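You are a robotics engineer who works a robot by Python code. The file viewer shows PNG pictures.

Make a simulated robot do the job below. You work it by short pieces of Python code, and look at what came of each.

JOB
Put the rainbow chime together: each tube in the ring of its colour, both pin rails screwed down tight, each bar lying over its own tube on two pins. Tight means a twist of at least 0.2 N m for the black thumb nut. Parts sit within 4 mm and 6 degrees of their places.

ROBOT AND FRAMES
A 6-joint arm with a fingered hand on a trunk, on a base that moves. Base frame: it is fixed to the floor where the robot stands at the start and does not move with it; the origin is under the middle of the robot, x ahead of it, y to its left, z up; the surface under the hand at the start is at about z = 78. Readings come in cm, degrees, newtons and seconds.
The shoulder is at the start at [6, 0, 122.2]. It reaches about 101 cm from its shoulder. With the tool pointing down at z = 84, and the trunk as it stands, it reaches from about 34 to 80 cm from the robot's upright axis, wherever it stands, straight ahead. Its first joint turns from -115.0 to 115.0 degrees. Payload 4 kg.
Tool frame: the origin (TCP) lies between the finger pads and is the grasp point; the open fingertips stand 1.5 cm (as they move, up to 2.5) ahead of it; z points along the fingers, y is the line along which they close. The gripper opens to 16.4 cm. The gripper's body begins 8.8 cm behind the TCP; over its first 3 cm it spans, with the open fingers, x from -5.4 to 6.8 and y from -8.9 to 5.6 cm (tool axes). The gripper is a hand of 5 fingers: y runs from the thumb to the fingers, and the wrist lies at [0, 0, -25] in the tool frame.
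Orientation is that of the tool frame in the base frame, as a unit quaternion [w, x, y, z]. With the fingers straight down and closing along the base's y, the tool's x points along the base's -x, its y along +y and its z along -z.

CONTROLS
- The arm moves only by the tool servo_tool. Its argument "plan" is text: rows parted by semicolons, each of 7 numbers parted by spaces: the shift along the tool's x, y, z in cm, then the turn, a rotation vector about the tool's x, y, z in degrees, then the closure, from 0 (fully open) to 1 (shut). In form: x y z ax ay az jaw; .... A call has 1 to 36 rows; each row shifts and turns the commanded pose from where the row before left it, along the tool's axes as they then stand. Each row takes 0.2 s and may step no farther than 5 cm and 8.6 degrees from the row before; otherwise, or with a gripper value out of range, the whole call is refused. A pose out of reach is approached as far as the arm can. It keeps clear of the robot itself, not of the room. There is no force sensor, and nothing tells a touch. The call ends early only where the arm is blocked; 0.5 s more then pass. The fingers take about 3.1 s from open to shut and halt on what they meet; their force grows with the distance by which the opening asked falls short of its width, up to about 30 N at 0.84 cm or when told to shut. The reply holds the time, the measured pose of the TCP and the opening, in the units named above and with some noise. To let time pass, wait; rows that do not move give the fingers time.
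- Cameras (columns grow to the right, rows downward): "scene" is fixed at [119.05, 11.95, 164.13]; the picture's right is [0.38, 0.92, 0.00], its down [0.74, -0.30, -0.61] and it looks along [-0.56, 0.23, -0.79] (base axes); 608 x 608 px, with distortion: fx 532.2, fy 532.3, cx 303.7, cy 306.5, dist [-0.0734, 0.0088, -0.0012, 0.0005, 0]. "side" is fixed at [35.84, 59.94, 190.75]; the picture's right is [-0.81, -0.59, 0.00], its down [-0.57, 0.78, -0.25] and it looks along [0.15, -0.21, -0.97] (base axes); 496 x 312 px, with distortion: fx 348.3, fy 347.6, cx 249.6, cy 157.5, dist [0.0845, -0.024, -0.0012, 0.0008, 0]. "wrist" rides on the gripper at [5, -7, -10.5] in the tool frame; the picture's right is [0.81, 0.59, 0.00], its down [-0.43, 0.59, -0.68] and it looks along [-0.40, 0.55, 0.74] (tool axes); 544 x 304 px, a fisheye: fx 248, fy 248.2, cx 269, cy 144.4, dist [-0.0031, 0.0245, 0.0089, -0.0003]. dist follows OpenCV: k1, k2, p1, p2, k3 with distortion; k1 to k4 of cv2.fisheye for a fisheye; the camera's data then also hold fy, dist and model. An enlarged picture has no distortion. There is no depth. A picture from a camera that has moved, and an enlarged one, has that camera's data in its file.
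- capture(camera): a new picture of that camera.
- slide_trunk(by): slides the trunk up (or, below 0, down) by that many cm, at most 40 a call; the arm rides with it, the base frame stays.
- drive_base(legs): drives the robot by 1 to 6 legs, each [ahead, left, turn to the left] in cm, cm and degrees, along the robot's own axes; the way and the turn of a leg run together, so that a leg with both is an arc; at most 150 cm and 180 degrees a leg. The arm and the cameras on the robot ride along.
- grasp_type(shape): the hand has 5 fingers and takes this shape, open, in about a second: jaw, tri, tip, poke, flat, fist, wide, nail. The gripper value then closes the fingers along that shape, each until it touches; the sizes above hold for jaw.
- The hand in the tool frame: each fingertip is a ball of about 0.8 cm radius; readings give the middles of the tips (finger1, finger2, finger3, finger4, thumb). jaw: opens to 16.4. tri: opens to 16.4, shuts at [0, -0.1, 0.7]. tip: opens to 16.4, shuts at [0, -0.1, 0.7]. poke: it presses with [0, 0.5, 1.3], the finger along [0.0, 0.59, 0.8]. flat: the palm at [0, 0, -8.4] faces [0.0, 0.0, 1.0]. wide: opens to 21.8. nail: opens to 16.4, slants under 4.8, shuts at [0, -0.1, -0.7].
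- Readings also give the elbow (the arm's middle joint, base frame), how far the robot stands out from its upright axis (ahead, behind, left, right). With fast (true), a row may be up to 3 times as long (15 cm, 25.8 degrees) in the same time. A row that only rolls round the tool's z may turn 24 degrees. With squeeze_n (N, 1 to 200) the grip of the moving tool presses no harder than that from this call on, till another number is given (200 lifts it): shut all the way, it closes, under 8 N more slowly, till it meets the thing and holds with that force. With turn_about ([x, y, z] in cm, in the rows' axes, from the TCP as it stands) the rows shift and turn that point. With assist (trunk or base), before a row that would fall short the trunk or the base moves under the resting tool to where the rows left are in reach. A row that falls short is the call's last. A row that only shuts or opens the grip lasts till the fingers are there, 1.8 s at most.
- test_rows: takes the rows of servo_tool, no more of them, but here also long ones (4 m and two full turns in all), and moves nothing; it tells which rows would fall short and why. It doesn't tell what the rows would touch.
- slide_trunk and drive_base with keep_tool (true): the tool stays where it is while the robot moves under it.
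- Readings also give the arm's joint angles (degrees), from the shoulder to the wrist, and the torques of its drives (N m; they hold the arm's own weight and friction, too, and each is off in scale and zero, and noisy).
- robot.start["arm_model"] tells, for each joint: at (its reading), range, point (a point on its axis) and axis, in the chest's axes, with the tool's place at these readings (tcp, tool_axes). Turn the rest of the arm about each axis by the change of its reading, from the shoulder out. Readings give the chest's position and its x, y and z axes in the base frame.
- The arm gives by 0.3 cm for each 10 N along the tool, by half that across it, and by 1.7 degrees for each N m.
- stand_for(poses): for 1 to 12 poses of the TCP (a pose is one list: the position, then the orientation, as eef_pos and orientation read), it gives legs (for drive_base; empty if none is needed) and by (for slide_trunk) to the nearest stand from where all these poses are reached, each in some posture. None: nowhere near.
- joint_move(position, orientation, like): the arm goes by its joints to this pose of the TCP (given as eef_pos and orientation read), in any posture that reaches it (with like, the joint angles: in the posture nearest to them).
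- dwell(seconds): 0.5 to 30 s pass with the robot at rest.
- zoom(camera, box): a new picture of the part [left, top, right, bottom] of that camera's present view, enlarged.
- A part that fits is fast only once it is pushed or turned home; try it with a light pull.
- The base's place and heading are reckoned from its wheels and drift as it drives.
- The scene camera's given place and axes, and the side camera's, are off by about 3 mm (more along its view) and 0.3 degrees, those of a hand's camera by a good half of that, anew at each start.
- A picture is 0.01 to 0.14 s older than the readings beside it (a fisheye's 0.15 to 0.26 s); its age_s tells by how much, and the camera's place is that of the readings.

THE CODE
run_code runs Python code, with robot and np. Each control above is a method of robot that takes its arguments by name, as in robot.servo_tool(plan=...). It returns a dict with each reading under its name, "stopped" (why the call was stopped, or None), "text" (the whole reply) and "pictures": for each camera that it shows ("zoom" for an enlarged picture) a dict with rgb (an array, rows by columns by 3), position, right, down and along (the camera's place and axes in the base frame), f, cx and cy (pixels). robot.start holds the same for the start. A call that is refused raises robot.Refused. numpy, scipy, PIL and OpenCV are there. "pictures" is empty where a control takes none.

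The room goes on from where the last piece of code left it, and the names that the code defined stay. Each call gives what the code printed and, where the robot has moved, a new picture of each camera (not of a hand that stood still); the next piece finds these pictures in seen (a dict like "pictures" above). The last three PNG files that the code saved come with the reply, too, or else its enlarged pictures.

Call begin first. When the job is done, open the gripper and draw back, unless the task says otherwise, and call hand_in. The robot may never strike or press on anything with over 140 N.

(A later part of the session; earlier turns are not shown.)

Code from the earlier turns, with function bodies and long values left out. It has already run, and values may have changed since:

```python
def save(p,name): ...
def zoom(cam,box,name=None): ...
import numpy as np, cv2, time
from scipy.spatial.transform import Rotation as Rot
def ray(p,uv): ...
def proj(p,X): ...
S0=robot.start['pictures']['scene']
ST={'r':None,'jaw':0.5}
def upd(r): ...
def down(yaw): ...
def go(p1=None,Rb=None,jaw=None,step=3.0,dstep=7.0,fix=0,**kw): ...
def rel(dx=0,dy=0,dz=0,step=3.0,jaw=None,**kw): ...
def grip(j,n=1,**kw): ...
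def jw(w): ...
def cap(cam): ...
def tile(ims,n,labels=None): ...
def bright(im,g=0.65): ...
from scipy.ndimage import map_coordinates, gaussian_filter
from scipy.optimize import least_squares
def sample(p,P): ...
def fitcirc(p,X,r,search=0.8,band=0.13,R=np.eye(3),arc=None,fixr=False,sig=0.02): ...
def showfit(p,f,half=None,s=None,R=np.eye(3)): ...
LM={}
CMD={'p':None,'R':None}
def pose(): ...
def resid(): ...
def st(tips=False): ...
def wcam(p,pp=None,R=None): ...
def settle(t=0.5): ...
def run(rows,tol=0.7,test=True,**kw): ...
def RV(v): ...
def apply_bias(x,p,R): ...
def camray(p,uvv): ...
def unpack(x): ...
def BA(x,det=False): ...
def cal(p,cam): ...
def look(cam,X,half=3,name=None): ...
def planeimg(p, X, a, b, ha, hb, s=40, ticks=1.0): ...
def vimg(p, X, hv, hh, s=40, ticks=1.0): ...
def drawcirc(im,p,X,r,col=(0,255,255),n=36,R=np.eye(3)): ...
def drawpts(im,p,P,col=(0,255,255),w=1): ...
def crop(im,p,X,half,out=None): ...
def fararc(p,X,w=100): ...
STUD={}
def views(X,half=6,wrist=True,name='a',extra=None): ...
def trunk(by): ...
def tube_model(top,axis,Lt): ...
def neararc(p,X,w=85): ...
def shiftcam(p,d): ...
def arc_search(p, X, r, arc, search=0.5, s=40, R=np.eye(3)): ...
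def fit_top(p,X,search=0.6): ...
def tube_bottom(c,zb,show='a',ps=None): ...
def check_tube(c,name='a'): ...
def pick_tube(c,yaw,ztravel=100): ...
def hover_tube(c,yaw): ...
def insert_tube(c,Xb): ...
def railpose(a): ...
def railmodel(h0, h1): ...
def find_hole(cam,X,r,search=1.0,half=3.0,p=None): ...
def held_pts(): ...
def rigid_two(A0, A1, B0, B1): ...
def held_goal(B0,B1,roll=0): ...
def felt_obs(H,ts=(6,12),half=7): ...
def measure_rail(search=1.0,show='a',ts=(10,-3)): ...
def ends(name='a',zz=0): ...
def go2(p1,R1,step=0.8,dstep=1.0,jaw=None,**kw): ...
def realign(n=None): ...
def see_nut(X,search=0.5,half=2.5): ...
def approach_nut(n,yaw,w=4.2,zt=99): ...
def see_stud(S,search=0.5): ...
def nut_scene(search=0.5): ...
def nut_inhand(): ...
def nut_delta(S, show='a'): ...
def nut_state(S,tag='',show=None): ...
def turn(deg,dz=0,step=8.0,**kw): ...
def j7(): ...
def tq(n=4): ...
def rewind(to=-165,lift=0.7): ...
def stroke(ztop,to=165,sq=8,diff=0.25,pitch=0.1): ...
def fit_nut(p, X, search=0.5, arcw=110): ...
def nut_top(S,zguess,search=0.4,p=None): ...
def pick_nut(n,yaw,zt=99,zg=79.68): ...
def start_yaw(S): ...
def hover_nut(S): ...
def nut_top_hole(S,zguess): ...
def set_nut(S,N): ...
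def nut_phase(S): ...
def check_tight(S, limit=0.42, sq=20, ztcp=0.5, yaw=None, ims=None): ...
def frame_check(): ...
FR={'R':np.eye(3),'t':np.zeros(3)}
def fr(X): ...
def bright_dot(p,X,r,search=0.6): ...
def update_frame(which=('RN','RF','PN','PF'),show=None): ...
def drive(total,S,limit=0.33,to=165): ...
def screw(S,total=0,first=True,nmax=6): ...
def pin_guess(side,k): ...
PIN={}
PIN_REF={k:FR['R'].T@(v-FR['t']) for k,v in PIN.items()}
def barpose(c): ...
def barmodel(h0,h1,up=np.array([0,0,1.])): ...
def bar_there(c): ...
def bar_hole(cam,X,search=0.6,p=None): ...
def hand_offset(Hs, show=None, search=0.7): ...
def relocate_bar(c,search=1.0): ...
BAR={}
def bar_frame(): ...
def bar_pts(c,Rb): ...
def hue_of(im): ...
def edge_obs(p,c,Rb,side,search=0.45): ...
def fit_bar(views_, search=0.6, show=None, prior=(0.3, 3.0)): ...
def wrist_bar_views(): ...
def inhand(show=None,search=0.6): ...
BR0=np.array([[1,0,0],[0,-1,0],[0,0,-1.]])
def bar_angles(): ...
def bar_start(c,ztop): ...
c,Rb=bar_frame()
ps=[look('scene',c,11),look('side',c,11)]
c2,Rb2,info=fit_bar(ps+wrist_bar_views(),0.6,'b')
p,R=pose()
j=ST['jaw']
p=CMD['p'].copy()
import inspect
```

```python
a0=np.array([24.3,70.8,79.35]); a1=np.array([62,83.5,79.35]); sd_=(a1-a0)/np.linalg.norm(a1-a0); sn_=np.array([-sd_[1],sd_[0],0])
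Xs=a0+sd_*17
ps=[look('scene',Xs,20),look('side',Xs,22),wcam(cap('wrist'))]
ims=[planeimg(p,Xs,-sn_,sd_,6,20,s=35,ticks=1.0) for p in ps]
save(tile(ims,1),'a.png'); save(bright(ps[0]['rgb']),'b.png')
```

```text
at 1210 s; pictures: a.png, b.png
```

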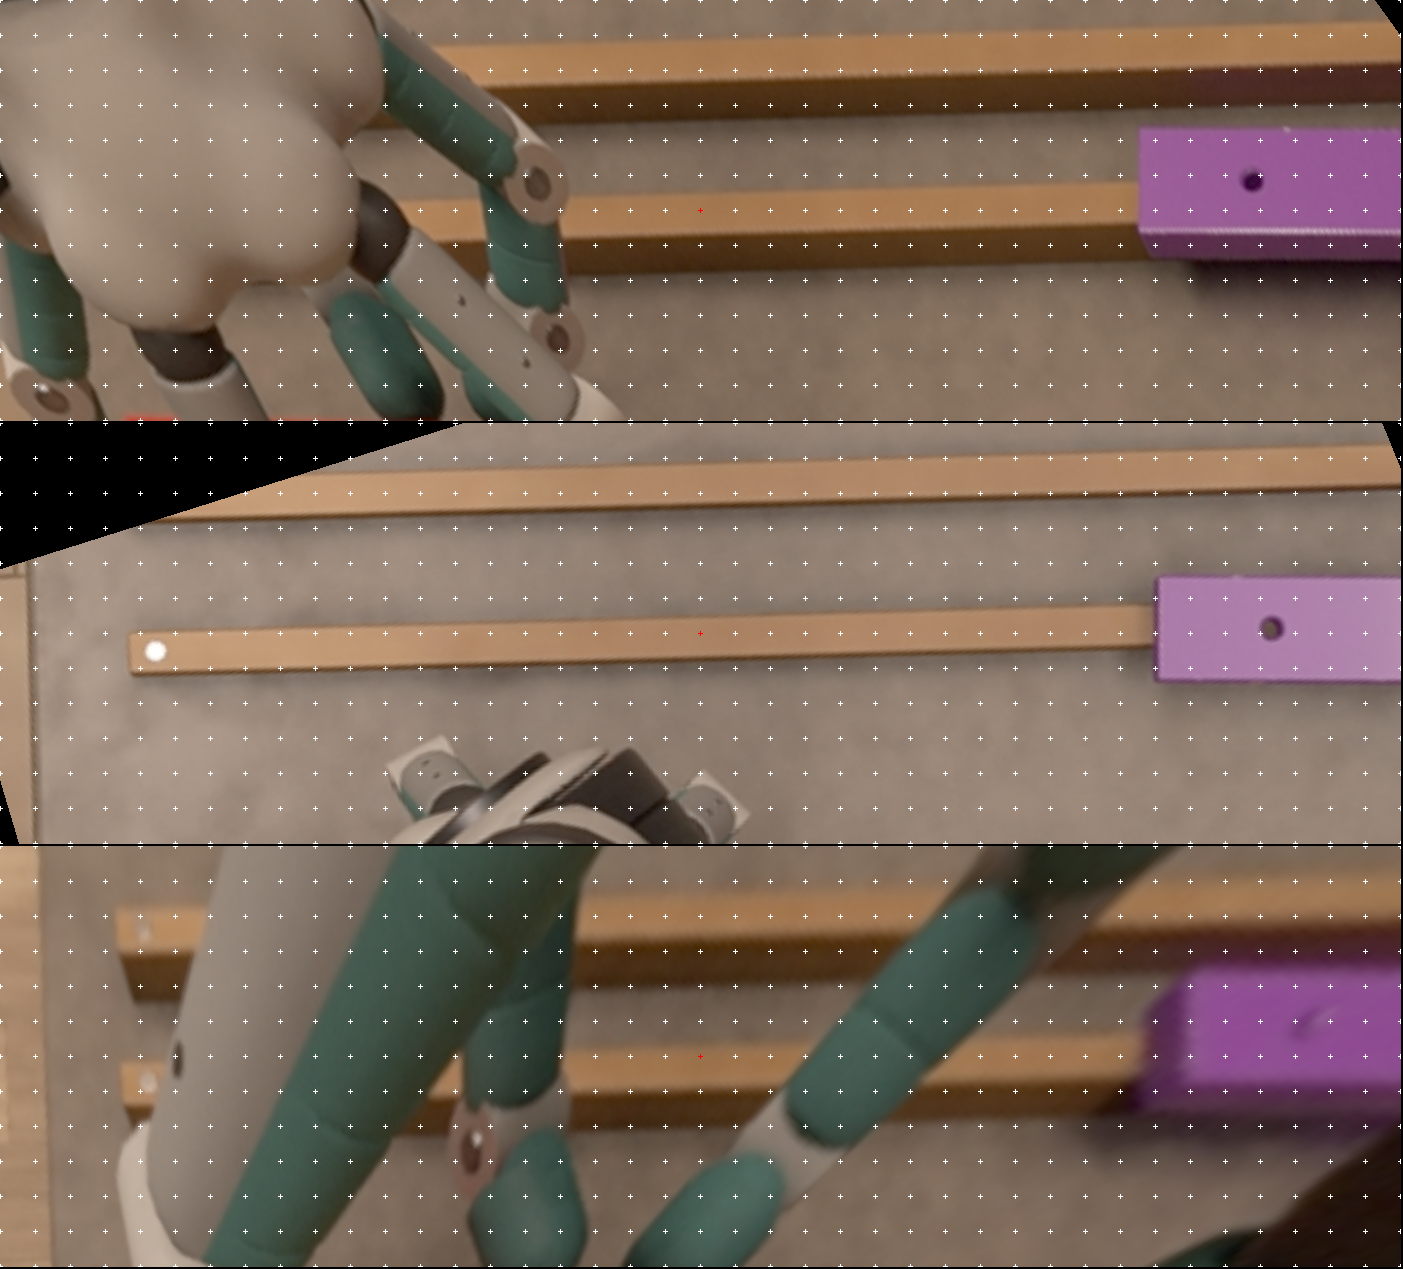

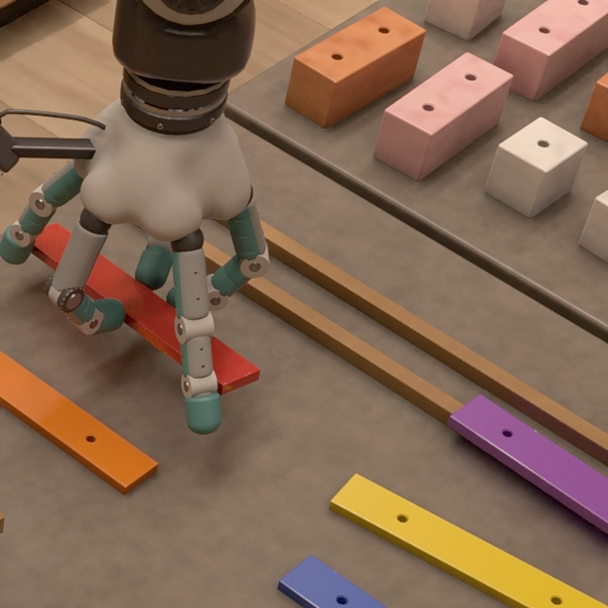

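```python
STA=Xs+sd_*(-3)+sn_*(-0.2); SAZ=20.2; SD=np.array([np.cos(np.radians(SAZ)),np.sin(np.radians(SAZ)),0]); SN=np.array([-SD[1],SD[0],0]); print(STA)
R=down(SAZ); tgt=STA-R@BAR['c']-np.array([0.1,0.22,0]); tgt[2]=82.03
go(tgt,SAZ,step=1.5,dstep=4); settle(); inhand(); st()
def strip_off(show=None):
    # where the hand's camera sees the strip's top, against where it is
    w=wcam(cap('wrist')); im=planeimg(w,STA,-SN,SD,6,16,s=35)
    return im
c,Rb=bar_frame(); print(c-STA,(c-STA)@SN,bar_pts(c,Rb))
ps=[look('scene',c,12),look('side',c,14)]
ims=[]
for p in ps:
    im=bright(p['rgb']).copy(); H_=bar_pts(c,Rb); barmodel(H_[0]+0.02*Rb[:,2],H_[1]+0.02*Rb[:,2],Rb[:,2])(im,p)
    for s_ in (-.6,.6): drawpts(im,p,STA+s_*SN+np.arange(-13,16,.3)[:,None]*SD,(255,255,0))
    ims.append(im)
save(tile(ims,2),'a.png'); save(strip_off(),'b.png')
```

```text
[37.631 75.08  79.35 ]
  in hand [ 0.087 -0.312 -0.563] turn [ 6.726 -4.907  0.389] [(0, 'w'), (1, 'w')] 43 sd [0.057 0.067 0.122 1.629 1.291 1.083] cost 3.0
t 1212.7 cmd [37.521 75.215 82.03 ] yaw 20.20 res [ 0.139  0.185 -0.01  -0.    -0.    -0.164] w 3.05 q [-44.4, 55.1, 0.0, 92.9, 0.3, 31.9, -45.9] cz 122.26
[-0.085 -0.188  3.243] -0.14681883282920685 [array([42.728, 76.781, 83.007]), array([32.379, 72.994, 82.059])]
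at 1213 s; pictures: scene, wrist, side, a.png, b.png
```

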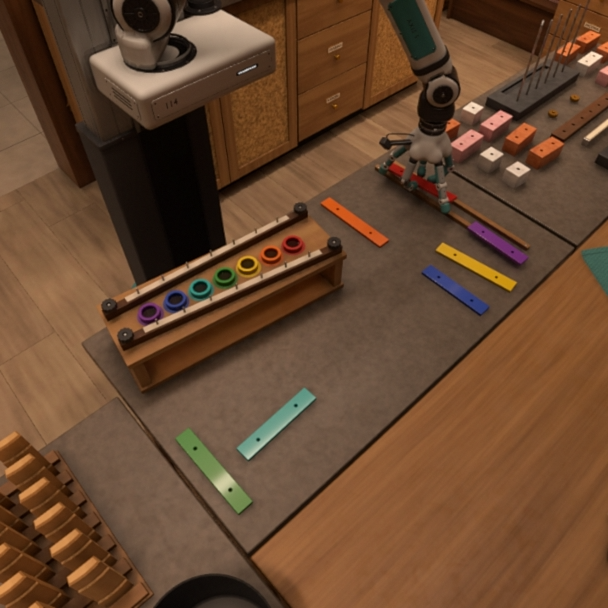

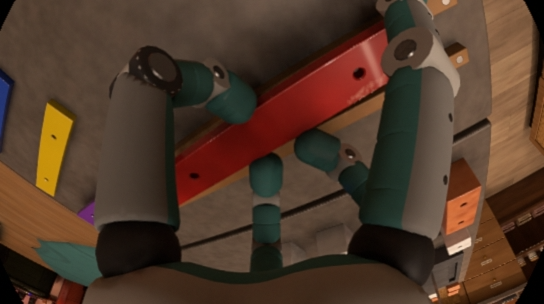

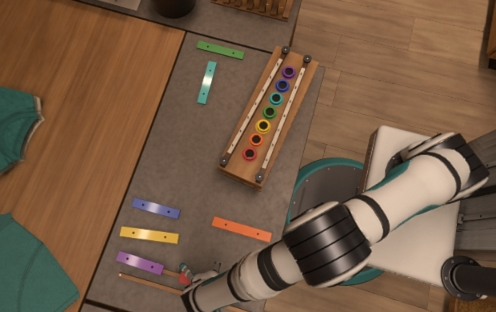

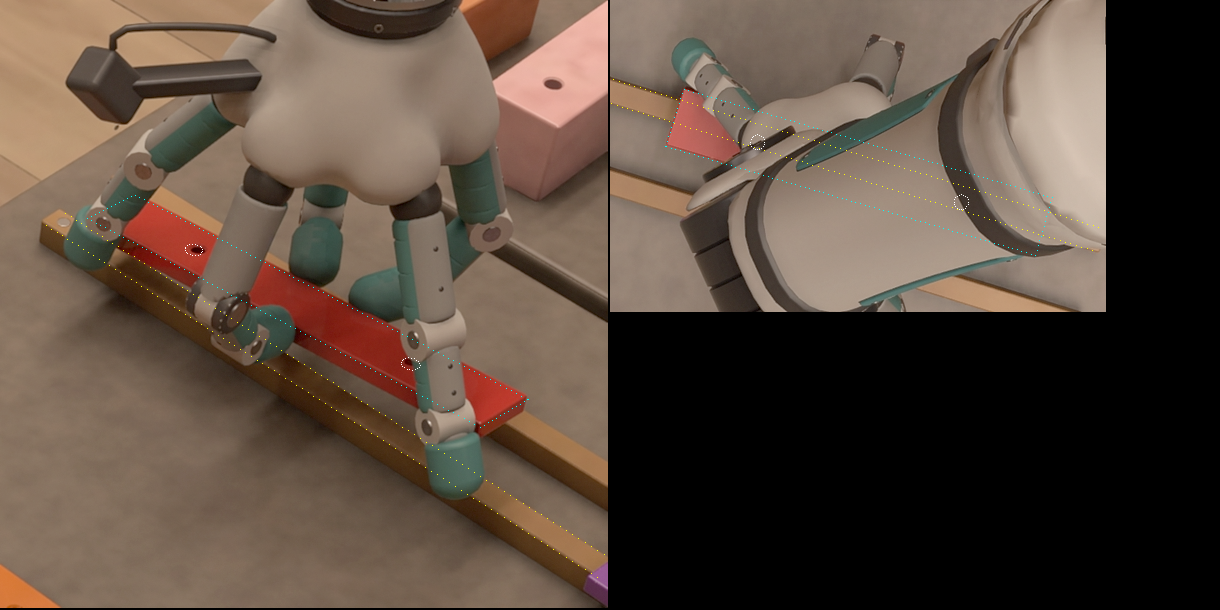

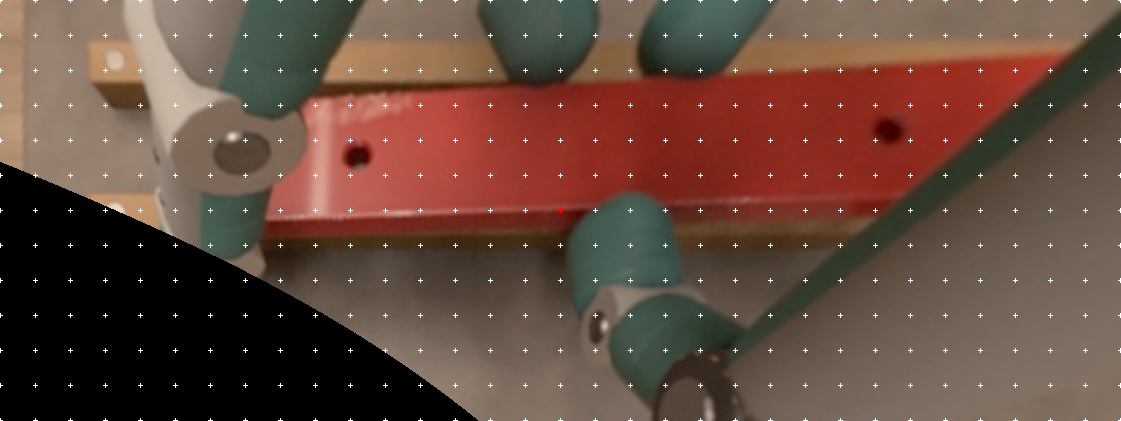

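```python
rel(dz=-1.4,step=0.5); rel(dz=-0.5,step=0.2); settle(); inhand(); rel(dz=-0.4,step=0.15); settle(); inhand(); st(True)
c,Rb=bar_frame(); print((c-STA)@SN,c,bar_pts(c,Rb))
```

```text
in hand [ 0.091 -0.312 -0.525] turn [ 6.248 -3.17   0.271] [(0, 'w'), (1, 'w')] 38 sd [0.056 0.073 0.127 1.57  1.337 1.085] cost 3.1
  in hand [ 0.083 -0.306 -0.471] turn [ 6.384 -1.057  0.345] [(0, 'w'), (1, 'w')] 47 sd [0.053 0.078 0.132 1.61  1.237 1.094] cost 2.1
t 1216.4 cmd [37.521 75.215 79.73 ] yaw 20.20 res [ 0.149  0.305 -0.07  -0.02   0.113 -0.164] w 3.07 q [-44.3, 58.1, 0.0, 91.2, 0.4, 30.4, -46.0] cz 122.26
  tips [[8.95, -2.96, 0.48], [1.39, 1.81, -0.83], [-1.39, 1.75, -0.71], [-9.95, -3.16, -0.09], [-0.01, -2.41, -0.75]] tq [0.17, -23.91, 0.25, -6.21, 0.16, 0.0, -0.13]
-0.14119046990772804 [37.548 74.899 80.201] [array([42.75 , 76.776, 80.245]), array([32.353, 73.01 , 80.038])]
at 1216 s; pictures: scene, wrist, side, 2409_zoom.png, 2412_zoom.png, 2413_zoom.png
```

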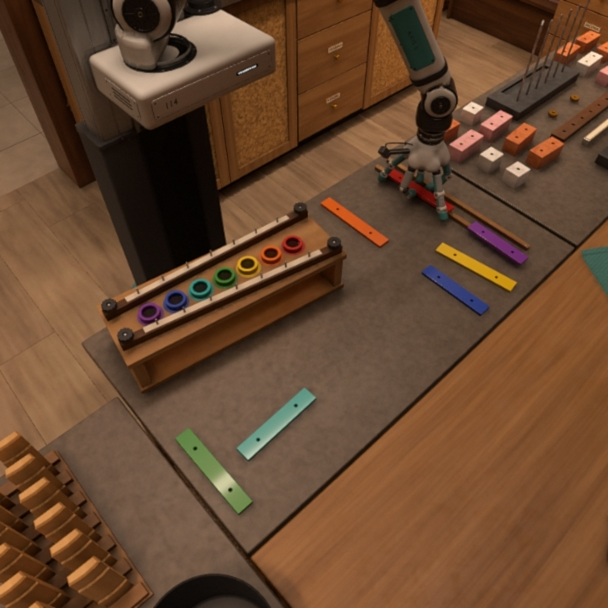

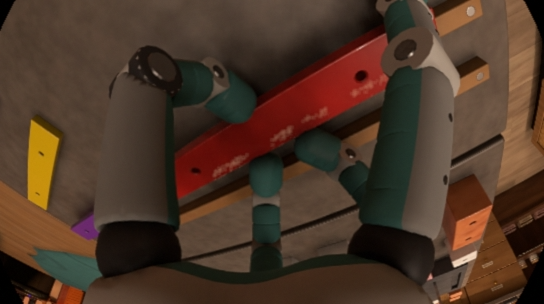

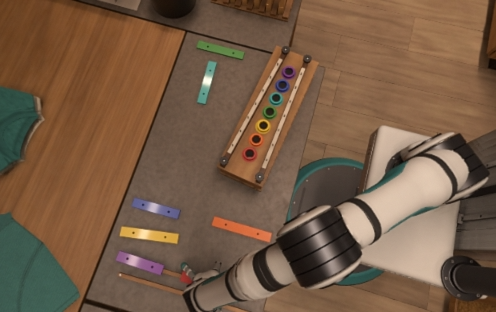

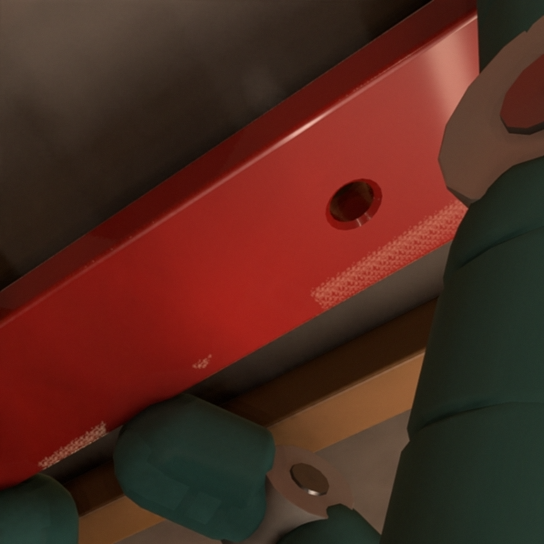

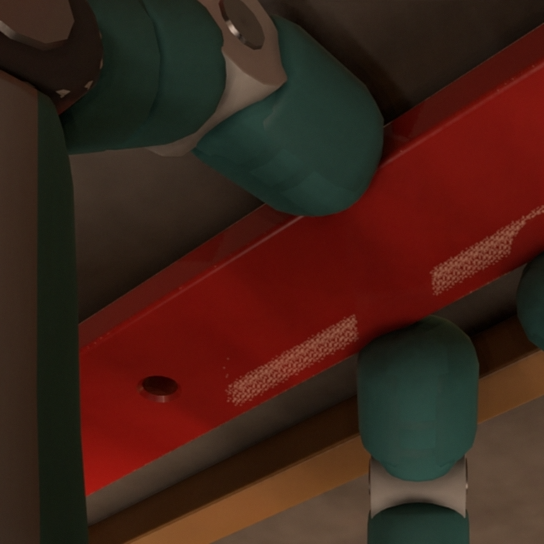

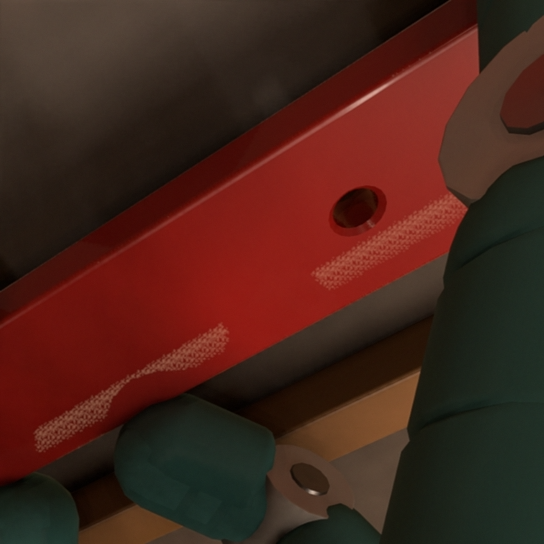

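```python
rel(dz=-0.1); grip(jw(4.4)); settle(); inhand(); c,Rb=bar_frame(); Hs=bar_pts(c,Rb); print(c,Hs)
rel(dz=2,step=0.8); rel(dz=5,step=2)
def shape(s,w):
    upd(robot.grasp_type(shape=s)); ST['jaw']=0; grip(jw(w),2); settle()
shape('tip',4.6); st(True)
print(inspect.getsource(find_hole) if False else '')
fs=[]
for h in Hs:
    h=np.r_[h[:2],80.08]
    for cam in ('scene','wrist'):
        f=bar_hole(cam,h,0.7); fs.append(f); print(cam,f['X']-h,f['score'],f['inl'])
save(tile([showfit(f['p'],f,1.2,120) for f in fs],4),'a.png')
```

```text
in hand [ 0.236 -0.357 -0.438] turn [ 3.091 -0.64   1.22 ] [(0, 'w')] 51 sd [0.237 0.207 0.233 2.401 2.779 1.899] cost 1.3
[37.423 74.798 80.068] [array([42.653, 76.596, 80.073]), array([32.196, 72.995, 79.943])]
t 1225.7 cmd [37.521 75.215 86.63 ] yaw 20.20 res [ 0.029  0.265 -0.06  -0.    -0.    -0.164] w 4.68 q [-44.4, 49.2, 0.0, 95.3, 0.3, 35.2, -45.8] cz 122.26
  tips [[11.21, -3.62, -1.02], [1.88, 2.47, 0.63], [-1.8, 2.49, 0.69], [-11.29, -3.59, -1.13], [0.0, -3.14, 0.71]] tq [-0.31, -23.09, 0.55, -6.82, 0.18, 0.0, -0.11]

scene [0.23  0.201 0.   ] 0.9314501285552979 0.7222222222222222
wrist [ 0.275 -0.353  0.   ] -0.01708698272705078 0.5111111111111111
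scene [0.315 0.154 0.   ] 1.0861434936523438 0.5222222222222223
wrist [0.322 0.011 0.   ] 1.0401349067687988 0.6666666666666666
at 1226 s; pictures: scene, wrist, side, a.png
```

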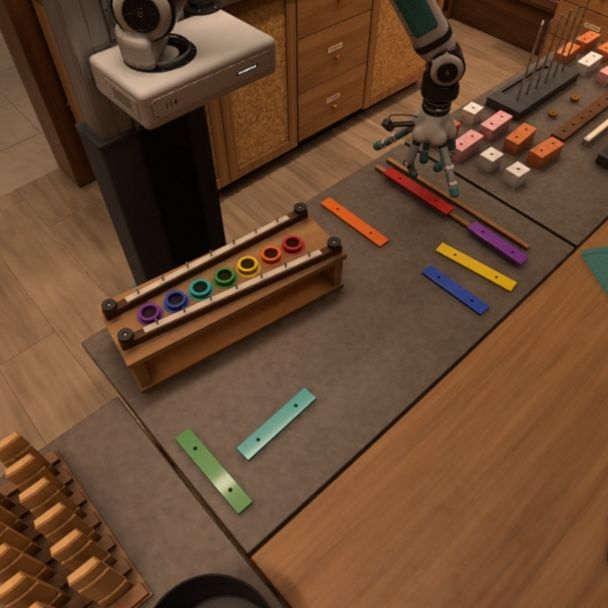

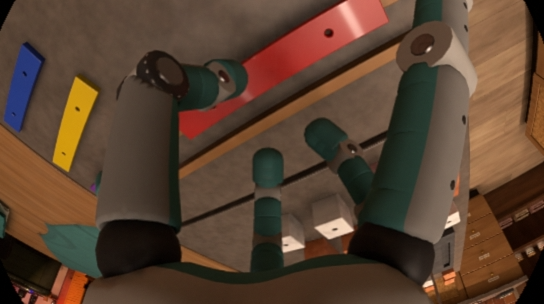

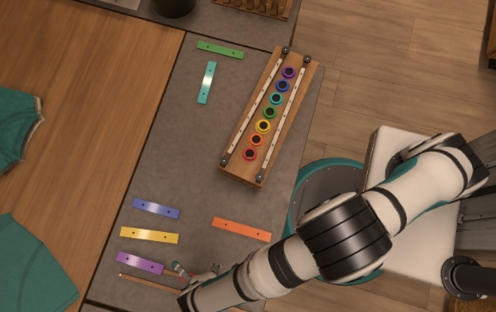

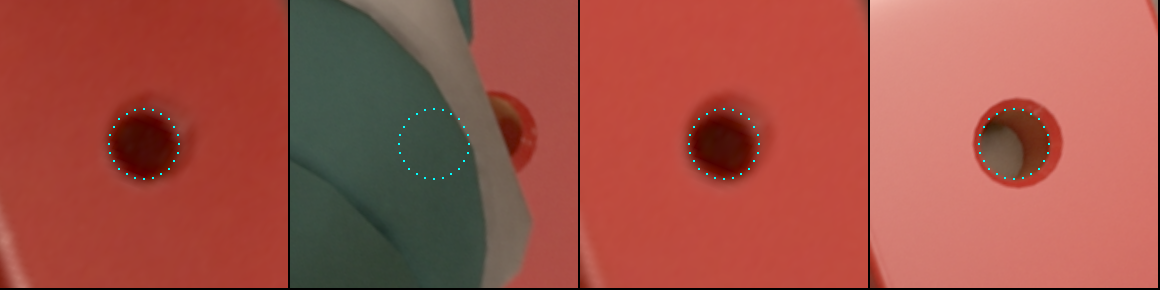

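```python
LM['bar_red0']=(fs[0]['X'].copy(),LM['bar_red0'][1]); LM['bar_red1']=(fs[2]['X'].copy(),LM['bar_red1'][1])
C,az,L=barpose('red'); print(C,az,L)
R=down(az); t=C+R@np.array([0,0.28,0])-np.array([0.0,0.14,0])
go([t[0],t[1],83.0],az,step=1.2); settle()
x,n=hand_offset([LM['bar_red0'][0],LM['bar_red1'][0]],'b')
t=C+R@np.array([0,0.28,0])-np.r_[x[:2],0]
go([t[0],t[1],80.38-x[2]],az,step=0.6); settle(); st(True)
bar_start('red',0.3); BAR['L']=10.97; inhand()
grip(1.0,2,squeeze_n=10); settle(2); st(True); inhand()
rel(dz=1.6,step=0.8); settle(1); inhand('a'); st(True)
```

```text
[37.697 74.973 80.08 ] -160.62731805695813 10.994521831995412
  hand offset [ 0.102  0.089  0.219 -0.212] scores [0.89, 1.0] cost 1.6 res [ 0.03   0.221  0.129  0.187  0.264 -0.26 ]
t 1234.4 cmd [37.687 74.62  80.161] yaw -160.63 res [ 0.103  0.28   0.009  0.187  0.264 -0.26 ] w 4.68 q [-43.9, 56.9, 0.0, 92.8, 0.6, 30.1, 134.5] cz 122.26
  tips [[11.21, -3.62, -1.02], [1.88, 2.47, 0.63], [-1.8, 2.49, 0.69], [-11.29, -3.59, -1.13], [0.0, -3.14, 0.71]] tq [-0.08, -23.24, 0.58, -5.55, 0.15, -0.11, -0.1]
  hue [0.924 0.3   0.236]
  in hand [ 0.01  -0.359  0.246] turn [ 0.95  -0.21  -0.106] [(0, 'w'), (1, 'w')] 56 sd [0.045 0.077 0.134 1.821 1.146 1.016] cost 0.7
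t 1238.3 cmd [37.687 74.62  80.161] yaw -160.63 res [ 0.103  0.27  -0.031  0.187  0.264 -0.26 ] w 3.06 q [-43.9, 56.9, 0.0, 92.8, 0.6, 30.1, 134.5] cz 122.26
  tips [[8.96, -2.78, 0.53], [1.22, 1.72, 0.57], [-1.18, 1.72, 0.65], [-8.86, -2.93, 0.53], [0.03, -2.36, 0.62]] tq [-0.43, -24.46, 0.59, -6.43, 0.18, -0.11, -0.07]
  in hand [-0.01  -0.437  0.145] turn [0.774 0.14  0.275] [(0, 'w'), (1, 'w')] 50 sd [0.044 0.078 0.132 1.71  1.162 0.988] cost 1.0
  in hand [-0.007 -0.447  0.151] turn [ 1.161 -0.081 -0.158] [(0, 'w'), (1, 'w')] 49 sd [0.043 0.074 0.128 1.68  1.124 0.957] cost 0.7
t 1240.2 cmd [37.687 74.62  81.761] yaw -160.63 res [-0.057  0.24   0.149  0.187  0.264 -0.26 ] w 3.02 q [-44.0, 54.6, 0.0, 94.0, 0.5, 31.2, 134.6] cz 122.26
  tips [[8.96, -2.78, 0.53], [1.21, 1.71, 0.7], [-1.18, 1.72, 0.65], [-8.86, -2.93, 0.53], [0.03, -2.36, 0.62]] tq [-0.21, -24.14, 0.5, -6.8, 0.2, -0.05, 0.03]
at 1240 s; pictures: scene, wrist, side, b.png, a.png
```

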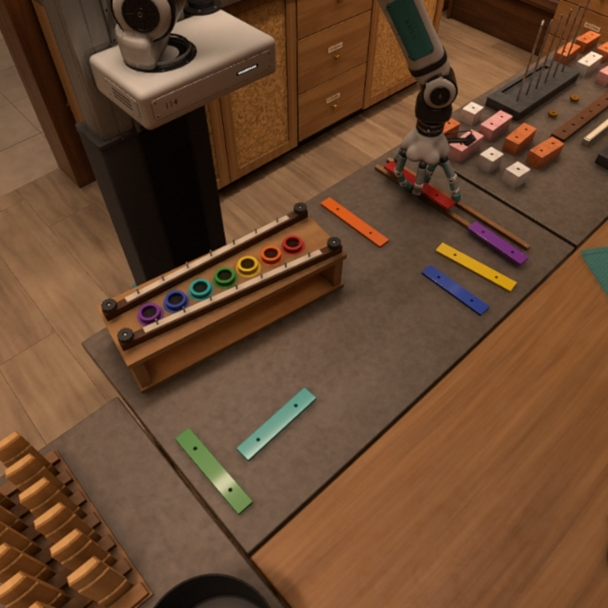

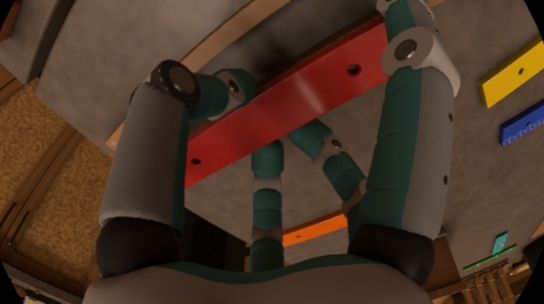

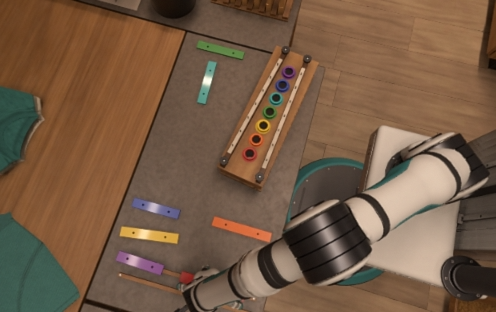

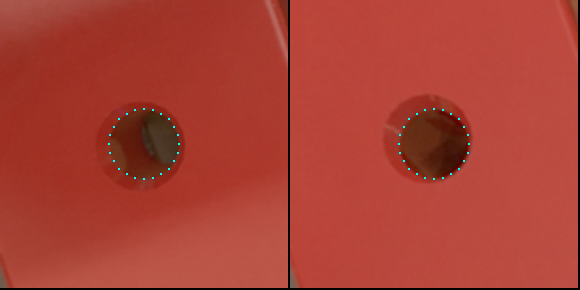

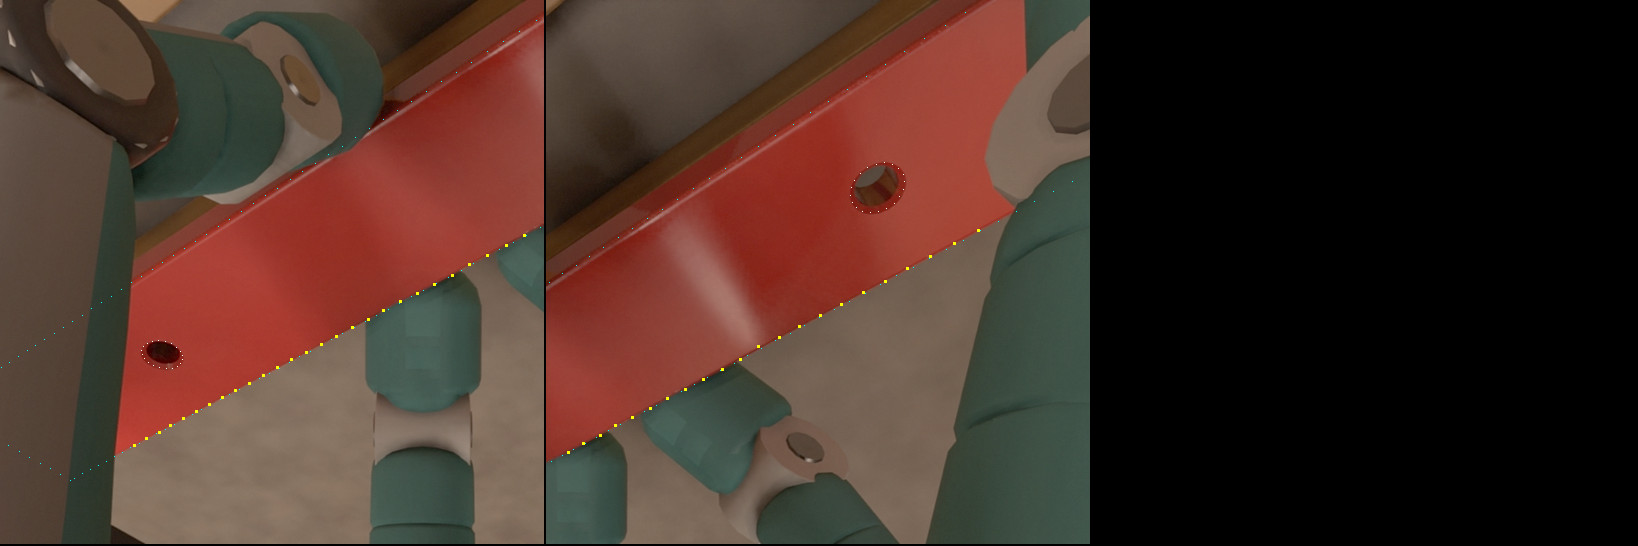

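```python
rel(dz=3,step=1.0); go([39,65,86],step=2)
go([39,65,86],11.4,dstep=6); settle(); inhand(); st(True)
update_frame(show='b')
for k in PIN: PIN[k]=fr(PIN_REF[k])
print(PIN[('N',0)],PIN[('F',0)])
def diffscene(name='d'):
    a=cv2.GaussianBlur(S0['rgb'].astype(np.float32),(0,0),1); b=cv2.GaussianBlur(cap('scene')['rgb'].astype(np.float32),(0,0),1)
    b*=np.median(a)/np.median(b); save(np.clip(np.abs(a-b)*4,0,255).astype(np.uint8),name+'.png')
diffscene()
```

```text
in hand [-0.002 -0.404  0.169] turn [ 1.916  0.667 -0.445] [(0, 'w'), (1, 'w')] 51 sd [0.036 0.081 0.133 1.675 1.202 0.984] cost 1.0
t 1249.4 cmd [39. 65. 86.] yaw 11.40 res [ 0.03   0.18   0.04  -0.011  0.114 -0.491] w 3.01 q [-37.7, 42.1, 0.0, 112.0, 0.2, 25.9, -43.3] cz 122.26
  tips [[8.96, -2.78, 0.53], [1.32, 1.7, 0.69], [-1.3, 1.68, 0.64], [-8.86, -2.93, 0.53], [0.03, -2.36, 0.62]] tq [-0.54, -20.82, 0.38, -6.02, 0.19, -0.05, 0.0]
   RN [-0.001 -0.003]
   RF [-0.005  0.018]
   PN [-0.006 -0.015]
   PF [0.004 0.003]
frame turned -0.58, middle moved [-0.125 -0.043 -0.   ] misfit 0.01713817034938714
[45.942 36.731 91.882] [56.76  38.981 91.896]
at 1249 s; pictures: scene, wrist, side, b.png, d.png
```

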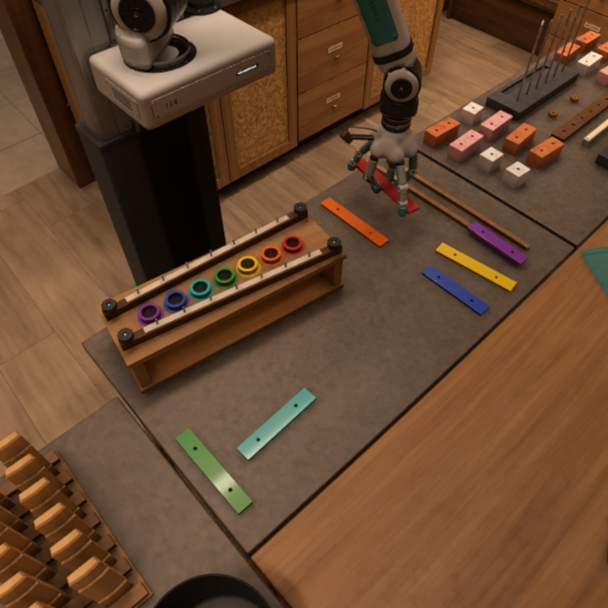

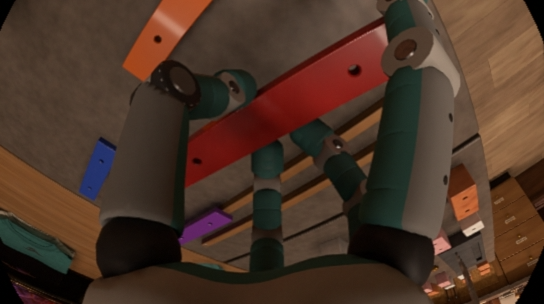

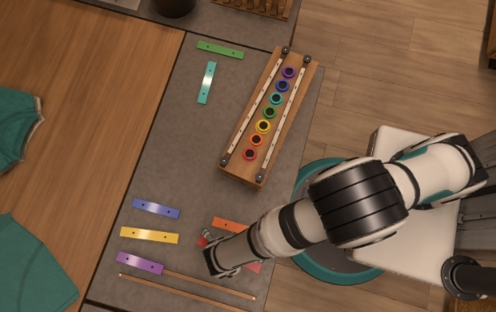

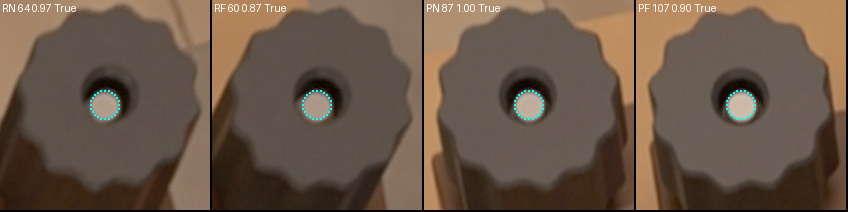

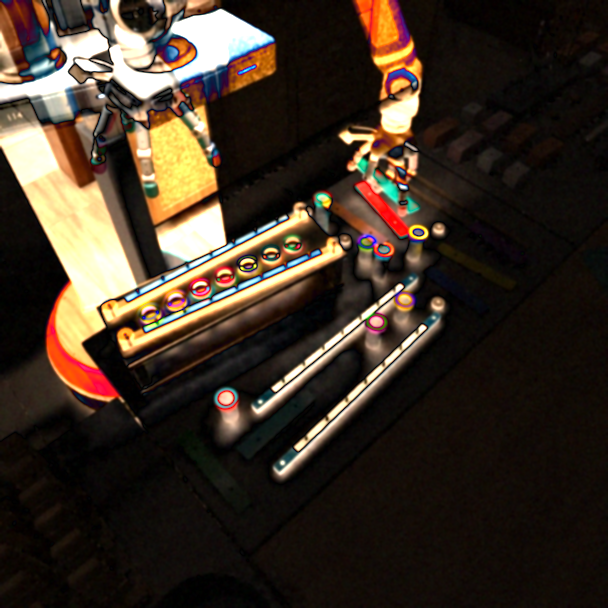

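```python
ims=[];labs=[]
for s_ in 'NF':
    for k in range(7):
        P=PIN[(s_,k)]; p=look('scene',P,2.5); im=vimg(p,P-[0,0,0.5],1.3,0.9,s=100,ticks=0)
        im[80,86:95]=(0,255,255); im[76:85,90]=(0,255,255); im[200:,90]=(0,255,255); ims.append(im); labs.append(s_+str(k))
save(tile(ims,7,labs),'a.png')
def pin_goal(k,ztop):
    # pose of the tool that puts the bar's top centre at height ztop over pins k, level along its length
    F,N=PIN[('F',k)],PIN[('N',k)]; c,Rb=bar_frame(); A0,A1=bar_pts(c,Rb)   # A0 is the far hole (tool -x)
    dR=rigid_two(A0,A1,np.r_[F[:2],0],np.r_[N[:2],0]); p,R=pose()
    return np.r_[(F+N)[:2]/2,ztop]+dR@(p-c),dR@R
go([42,56,97],step=2); g,Rg=pin_goal(0,96); go2(g+[0,0,0.8],Rg,step=2.5); g,Rg=pin_goal(0,94.0); go2(g,Rg,step=1); settle(); st(True); inhand()
c,Rb=bar_frame(); ps=[look('scene',c-[0,0,1],10),look('side',c,12),wcam(zoom('wrist',[140,0,400,260]))]
ims=[]
for p in ps:
    im=bright(p['rgb']).copy(); H_=bar_pts(c,Rb); barmodel(H_[0]+0.02*Rb[:,2],H_[1]+0.02*Rb[:,2],Rb[:,2])(im,p); drawpts(im,p,list(PIN.values()),(255,255,0),2); ims.append(im)
save(tile(ims,3),'b.png')
```

```text
t 1255.3 cmd [51.267 38.251 94.169] yaw 11.32 res [-0.157  0.009  0.111  0.035  0.102 -0.296] w 3.03 q [0.3, 22.8, 0.0, 129.4, 0.1, 27.1, -81.3] cz 122.26
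  tips [[8.96, -2.78, 0.53], [1.25, 1.75, 0.69], [-1.31, 1.7, 0.6], [-8.86, -2.93, 0.53], [0.03, -2.36, 0.62]] tq [0.1, -15.79, 0.37, -6.02, 0.2, -0.05, -0.03]
  in hand [ 0.076 -0.304  0.212] turn [ 3.545 -1.155  1.059] [(0, 'w'), (1, 'w')] 39 sd [0.058 0.149 0.203 1.778 2.397 1.831] cost 2.1
at 1255 s; pictures: scene, wrist, side, a.png, b.png
```

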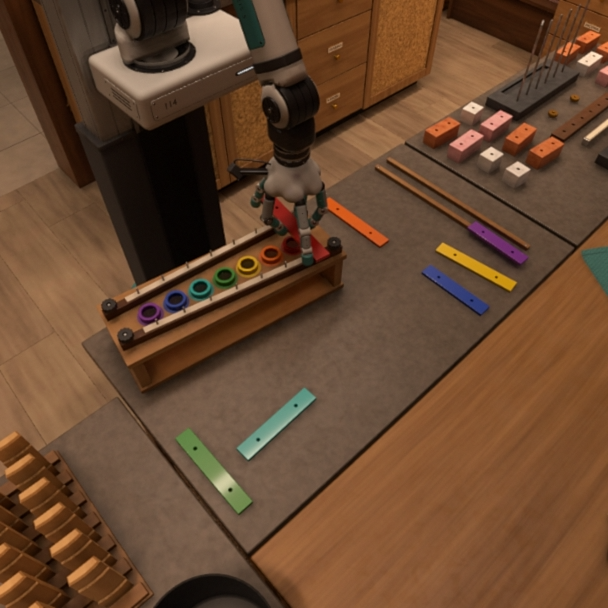

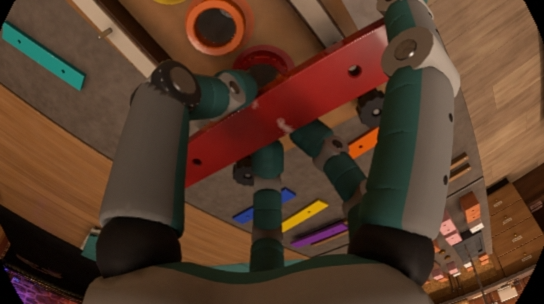

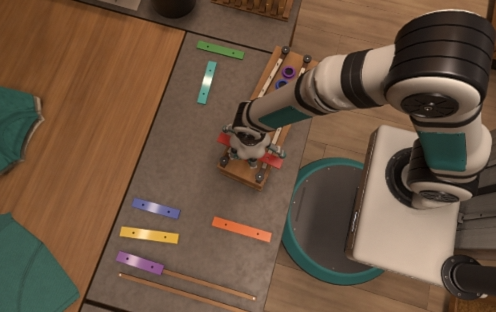

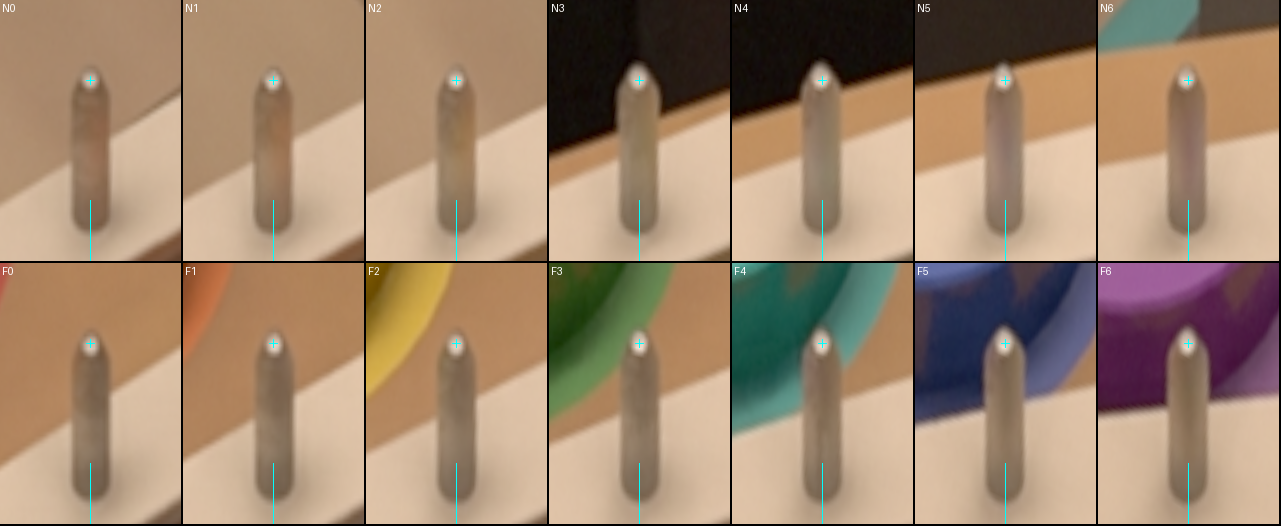

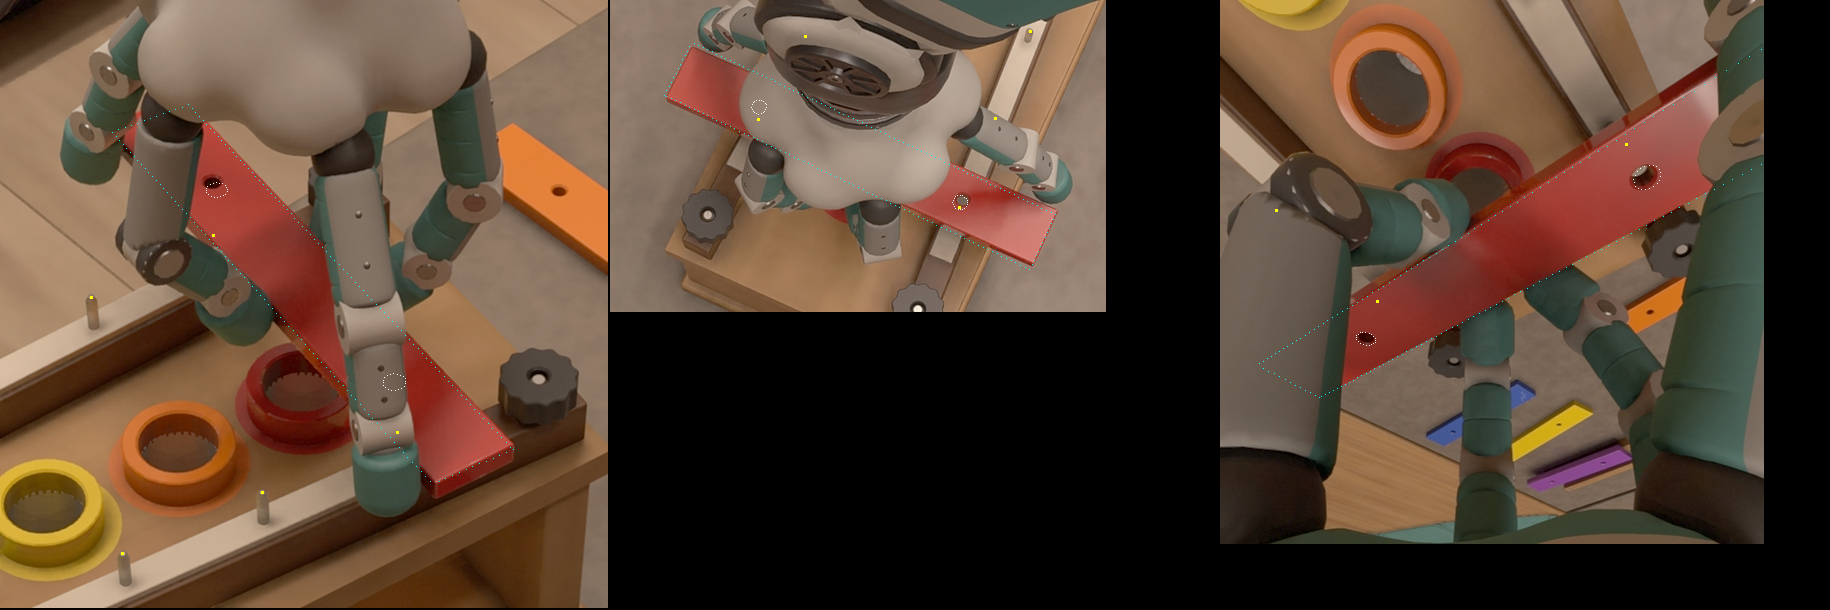

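```python
src='''
TH=0.78; RB=0.05
def sil_model(c,Rb,o):
    hl=BAR['L']/0.552/2+BAR.get('dl',0); out=[]
    for ax,s in ((1,1),(1,-1),(0,1),(0,-1)):
        half=(hl,1.5)[ax]; oh=(hl,1.5)[1-ax]; n=s*Rb[:,ax]; d=Rb[:,1-ax]
        for t in np.arange(-oh+0.35,oh-0.3,0.3 if ax==1 else 0.15):
            vis=(o-(c+half*n+t*d))@n>0
            q=np.zeros(3); q[ax]=s*(half-RB); q[1-ax]=t; q[2]=-(TH-RB) if vis else -RB
            out.append((q,ax,s))
    return out
def sil_obs(p,c,Rb,search):
    o=p['position']; M=sil_model(c,Rb,o); g=np.arange(-search-0.15,search+0.15,0.01); Q=np.array([c+Rb@q for q,ax,s in M])
    D=np.array([Rb[:,1-ax] for q,ax,s in M]); N=np.array([s*Rb[:,ax] for q,ax,s in M]); m=np.cross(D,Q-o); m/=np.linalg.norm(m,axis=1,keepdims=True)
    m*=np.sign((m*(N+Rb[:,2]*np.array([1 if q[2]>-0.3 else -1 for q,_,_ in M])[:,None])).sum(1))[:,None]
    P=Q[:,None,:]+(RB+g)[None,:,None]*m[:,None,:]; im,ok=sample(p,P); im=gaussian_filter(im,(0,2,0)); h=hue_of(im); out=[]; ref=p.get('hue',BAR['hue'])
    for i,(q,ax,s) in enumerate(M):
        if not ok[i].all(): continue
        inn=np.median(h[i][:10],0)
        if np.linalg.norm(inn-ref)>BAR.get('tol',0.2): continue
        dh=np.linalg.norm(h[i]-inn,axis=1); d=np.linalg.norm(np.gradient(np.sqrt(im[i]+2),axis=0),axis=1)
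        for k in np.argsort(-d*((d>=np.roll(d,1))&(d>=np.roll(d,-1))))[:2]:
            if 13<k<len(g)-13 and d[k]>0.04 and dh[k+12]>0.1 and dh[k-12]<0.6*dh[k+12] and np.linalg.norm(h[i][k-12]-ref)<BAR.get('tol',0.2):
                out.append((q,ax,ray(p,proj(p,P[i,k])),m[i],P[i,k])); break
    return out
def hole_obs(p,c,Rb,search):
    out=[]; ref=p.get('hue',BAR['hue'])
    for i,X in enumerate(bar_pts(c,Rb)):
        u,v=proj(p,X); H_,W_=p['rgb'].shape[:2]
        if not(15<u<W_-15 and 15<v<H_-15): continue
        f=find_hole(None,X,0.29,search,p=p)
        ring,ok=sample(p,f['X']+0.55*np.stack([np.cos(np.arange(12)*.5236),np.sin(np.arange(12)*.5236),np.zeros(12)],-1)[None])
        same=(np.linalg.norm(hue_of(ring[0])-ref,axis=1)<0.3).mean()
        if f['score']>0.12 and f['inl']>0.3 and same>0.7: out.append((i,ray(p,f['uv']),f))
    return out
def local_fix(p,names):
    # shift a fixed camera so that the studs in view fall on their known places
    ds=[]
    for n in names:
        X,sc=bright_dot(p,STUD[n],0.2,0.3); f=fitcirc(p,X,0.205,0,band=0.06,fixr=True)
        if f is not None and sc>15 and f['inl']>0.6: ds.append(f['X']-STUD[n])
    return ds
def measure_bar(show=None,search=0.45,use=('scene','side')):
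    c0,R0_=bar_frame(); p0=CMD['p'].copy(); d0=BAR.get('off',np.zeros(3)); V=[]
    for cam in use:
        for s in (-1,1):
            p=look(cam,c0+d0+s*(BAR['L']/2+1.3)*R0_[:,0],4.5); p['cam']=cam
            if cam=='side': p=shiftcam(p,-SIDEFIX[0])
            V.append(p)
    V+=wrist_bar_views()
    def model(x,p):   # the bar as that camera's frame has it
        c,Rb=c0+x[:3],RV(x[3:6])@R0_
        if p is not None and p['cam']=='w': return c,Rb
        Rr=RV(x[9:12]); return p0+x[6:9]+Rr@(c-p0),Rr@Rb
    x=np.zeros(12); x[6:9]=d0
    for it,sr in enumerate((search,0.25,0.18)):
        E=[sil_obs(p,*model(x,p),sr) for p in V]
        if it<2: Hh=[hole_obs(p,*model(x,p),sr+0.1) for p in V]
        def res(x,split=False):
            out=[]
            for p,e,hh in zip(V,E,Hh):
                c,Rb=model(x,p); o=p['position']; B=bar_pts(c,Rb); r=[]
                for i,r_,f in hh: r+=list(np.cross(B[i]-o,r_)/0.03)
                if e:
                    Q=c+np.array([a[0] for a in e])@Rb.T; D=Rb.T[[1-a[1] for a in e]]; m=np.cross(D,np.array([a[2] for a in e])); m/=np.linalg.norm(m,axis=1,keepdims=True)
                    m*=np.sign((m*np.array([a[3] for a in e])).sum(1))[:,None]
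                    r+=list((((o-Q)*m).sum(1)-RB)/0.06)
                out.append(r)
            if split: return out
            return np.r_[np.concatenate(out),x[:3]/0.2,x[3:6]/3,x[6:9]/0.25,x[9:]/0.3]
        s=least_squares(res,x,loss='cauchy' if it else 'soft_l1',f_scale=1.0); x=s.x
    c,Rb=model(x,None); ch,Rh=c0+x[:3],RV(x[3:6])@R0_; p,R=pose(); BAR['c']=R.T@(ch-p); BAR['R']=R.T@Rh; BAR['off']=x[6:9].copy()
    cov=np.linalg.inv(s.jac.T@s.jac); f_=lambda x: np.concatenate(bar_pts(*model(x,None))); J=np.array([(f_(x+1e-4*e)-f_(x))/1e-4 for e in np.eye(12)]).T
    sd=np.sqrt(np.diag(J@cov@J.T))
    print('  seen',[(p['cam'][:2],len(e),[h[0] for h in hh]) for p,e,hh in zip(V,E,Hh)],'cost %.1f'%s.cost,'sd',np.round(sd,2)); print('  in hand',BAR['c'],bar_angles(),'hand off',x[6:],'res',resid())
    if show:
        ims=[]
        for p,e,hh in zip(V,E,Hh):
            im=bright(p['rgb']).copy(); c_,R_=model(x,p); H_=bar_pts(c_,R_); barmodel(H_[0]+0.02*R_[:,2],H_[1]+0.02*R_[:,2],R_[:,2])(im,p)
            if e: drawpts(im,p,[a[4] for a in e],(255,255,0),2)
            ims.append(im)
        save(tile(ims,3),show+'.png')
    return c,Rb
def to_pins(k,c,Rb):
    A=bar_pts(c,Rb); e=[A[0]-PIN[('F',k)],A[1]-PIN[('N',k)]]
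    # the holes' lower mouths
    e=[v-Rb[:,2]*(TH-0.06) for v in e]
    print('  mouths against the pin tips: far',e[0],'near',e[1],'roll %.1f'%np.degrees(np.arcsin(Rb[2,1]))); return e
SIDEFIX=[np.zeros(3)]
'''
open('/workdir/runs/start0/lib28.py','w').write(src); exec(src)
for n in ('RN','RF','PN','PF'):
    p=look('side',STUD[n],3); print(n,local_fix(p,[n]))
c,Rb=measure_bar('a'); e=to_pins(0,c,Rb)
```

```text
RN [array([ 0.01 , -0.007,  0.   ])]
RF [array([ 0.013, -0.013,  0.   ])]
PN [array([ 0.046, -0.005,  0.   ])]
PF [array([ 0.042, -0.02 ,  0.   ])]
  seen [('sc', 73, [1]), ('sc', 56, [1]), ('si', 55, [1]), ('si', 57, [1]), ('w', 50, [0]), ('w', 36, [1])] cost 93.7 sd [0.02 0.01 0.02 0.02 0.01 0.02]
  in hand [-0.005 -0.104  0.01 ] [18.172  0.742 -0.684] hand off [-0.127 -0.141  0.393 -0.093 -0.013 -0.211] res [-0.157  0.009  0.111  0.035  0.102 -0.296]
  mouths against the pin tips: far [-0.175 -0.104  1.899] near [-0.101 -0.071  1.945] roll 18.3
at 1255 s; pictures: a.png
```

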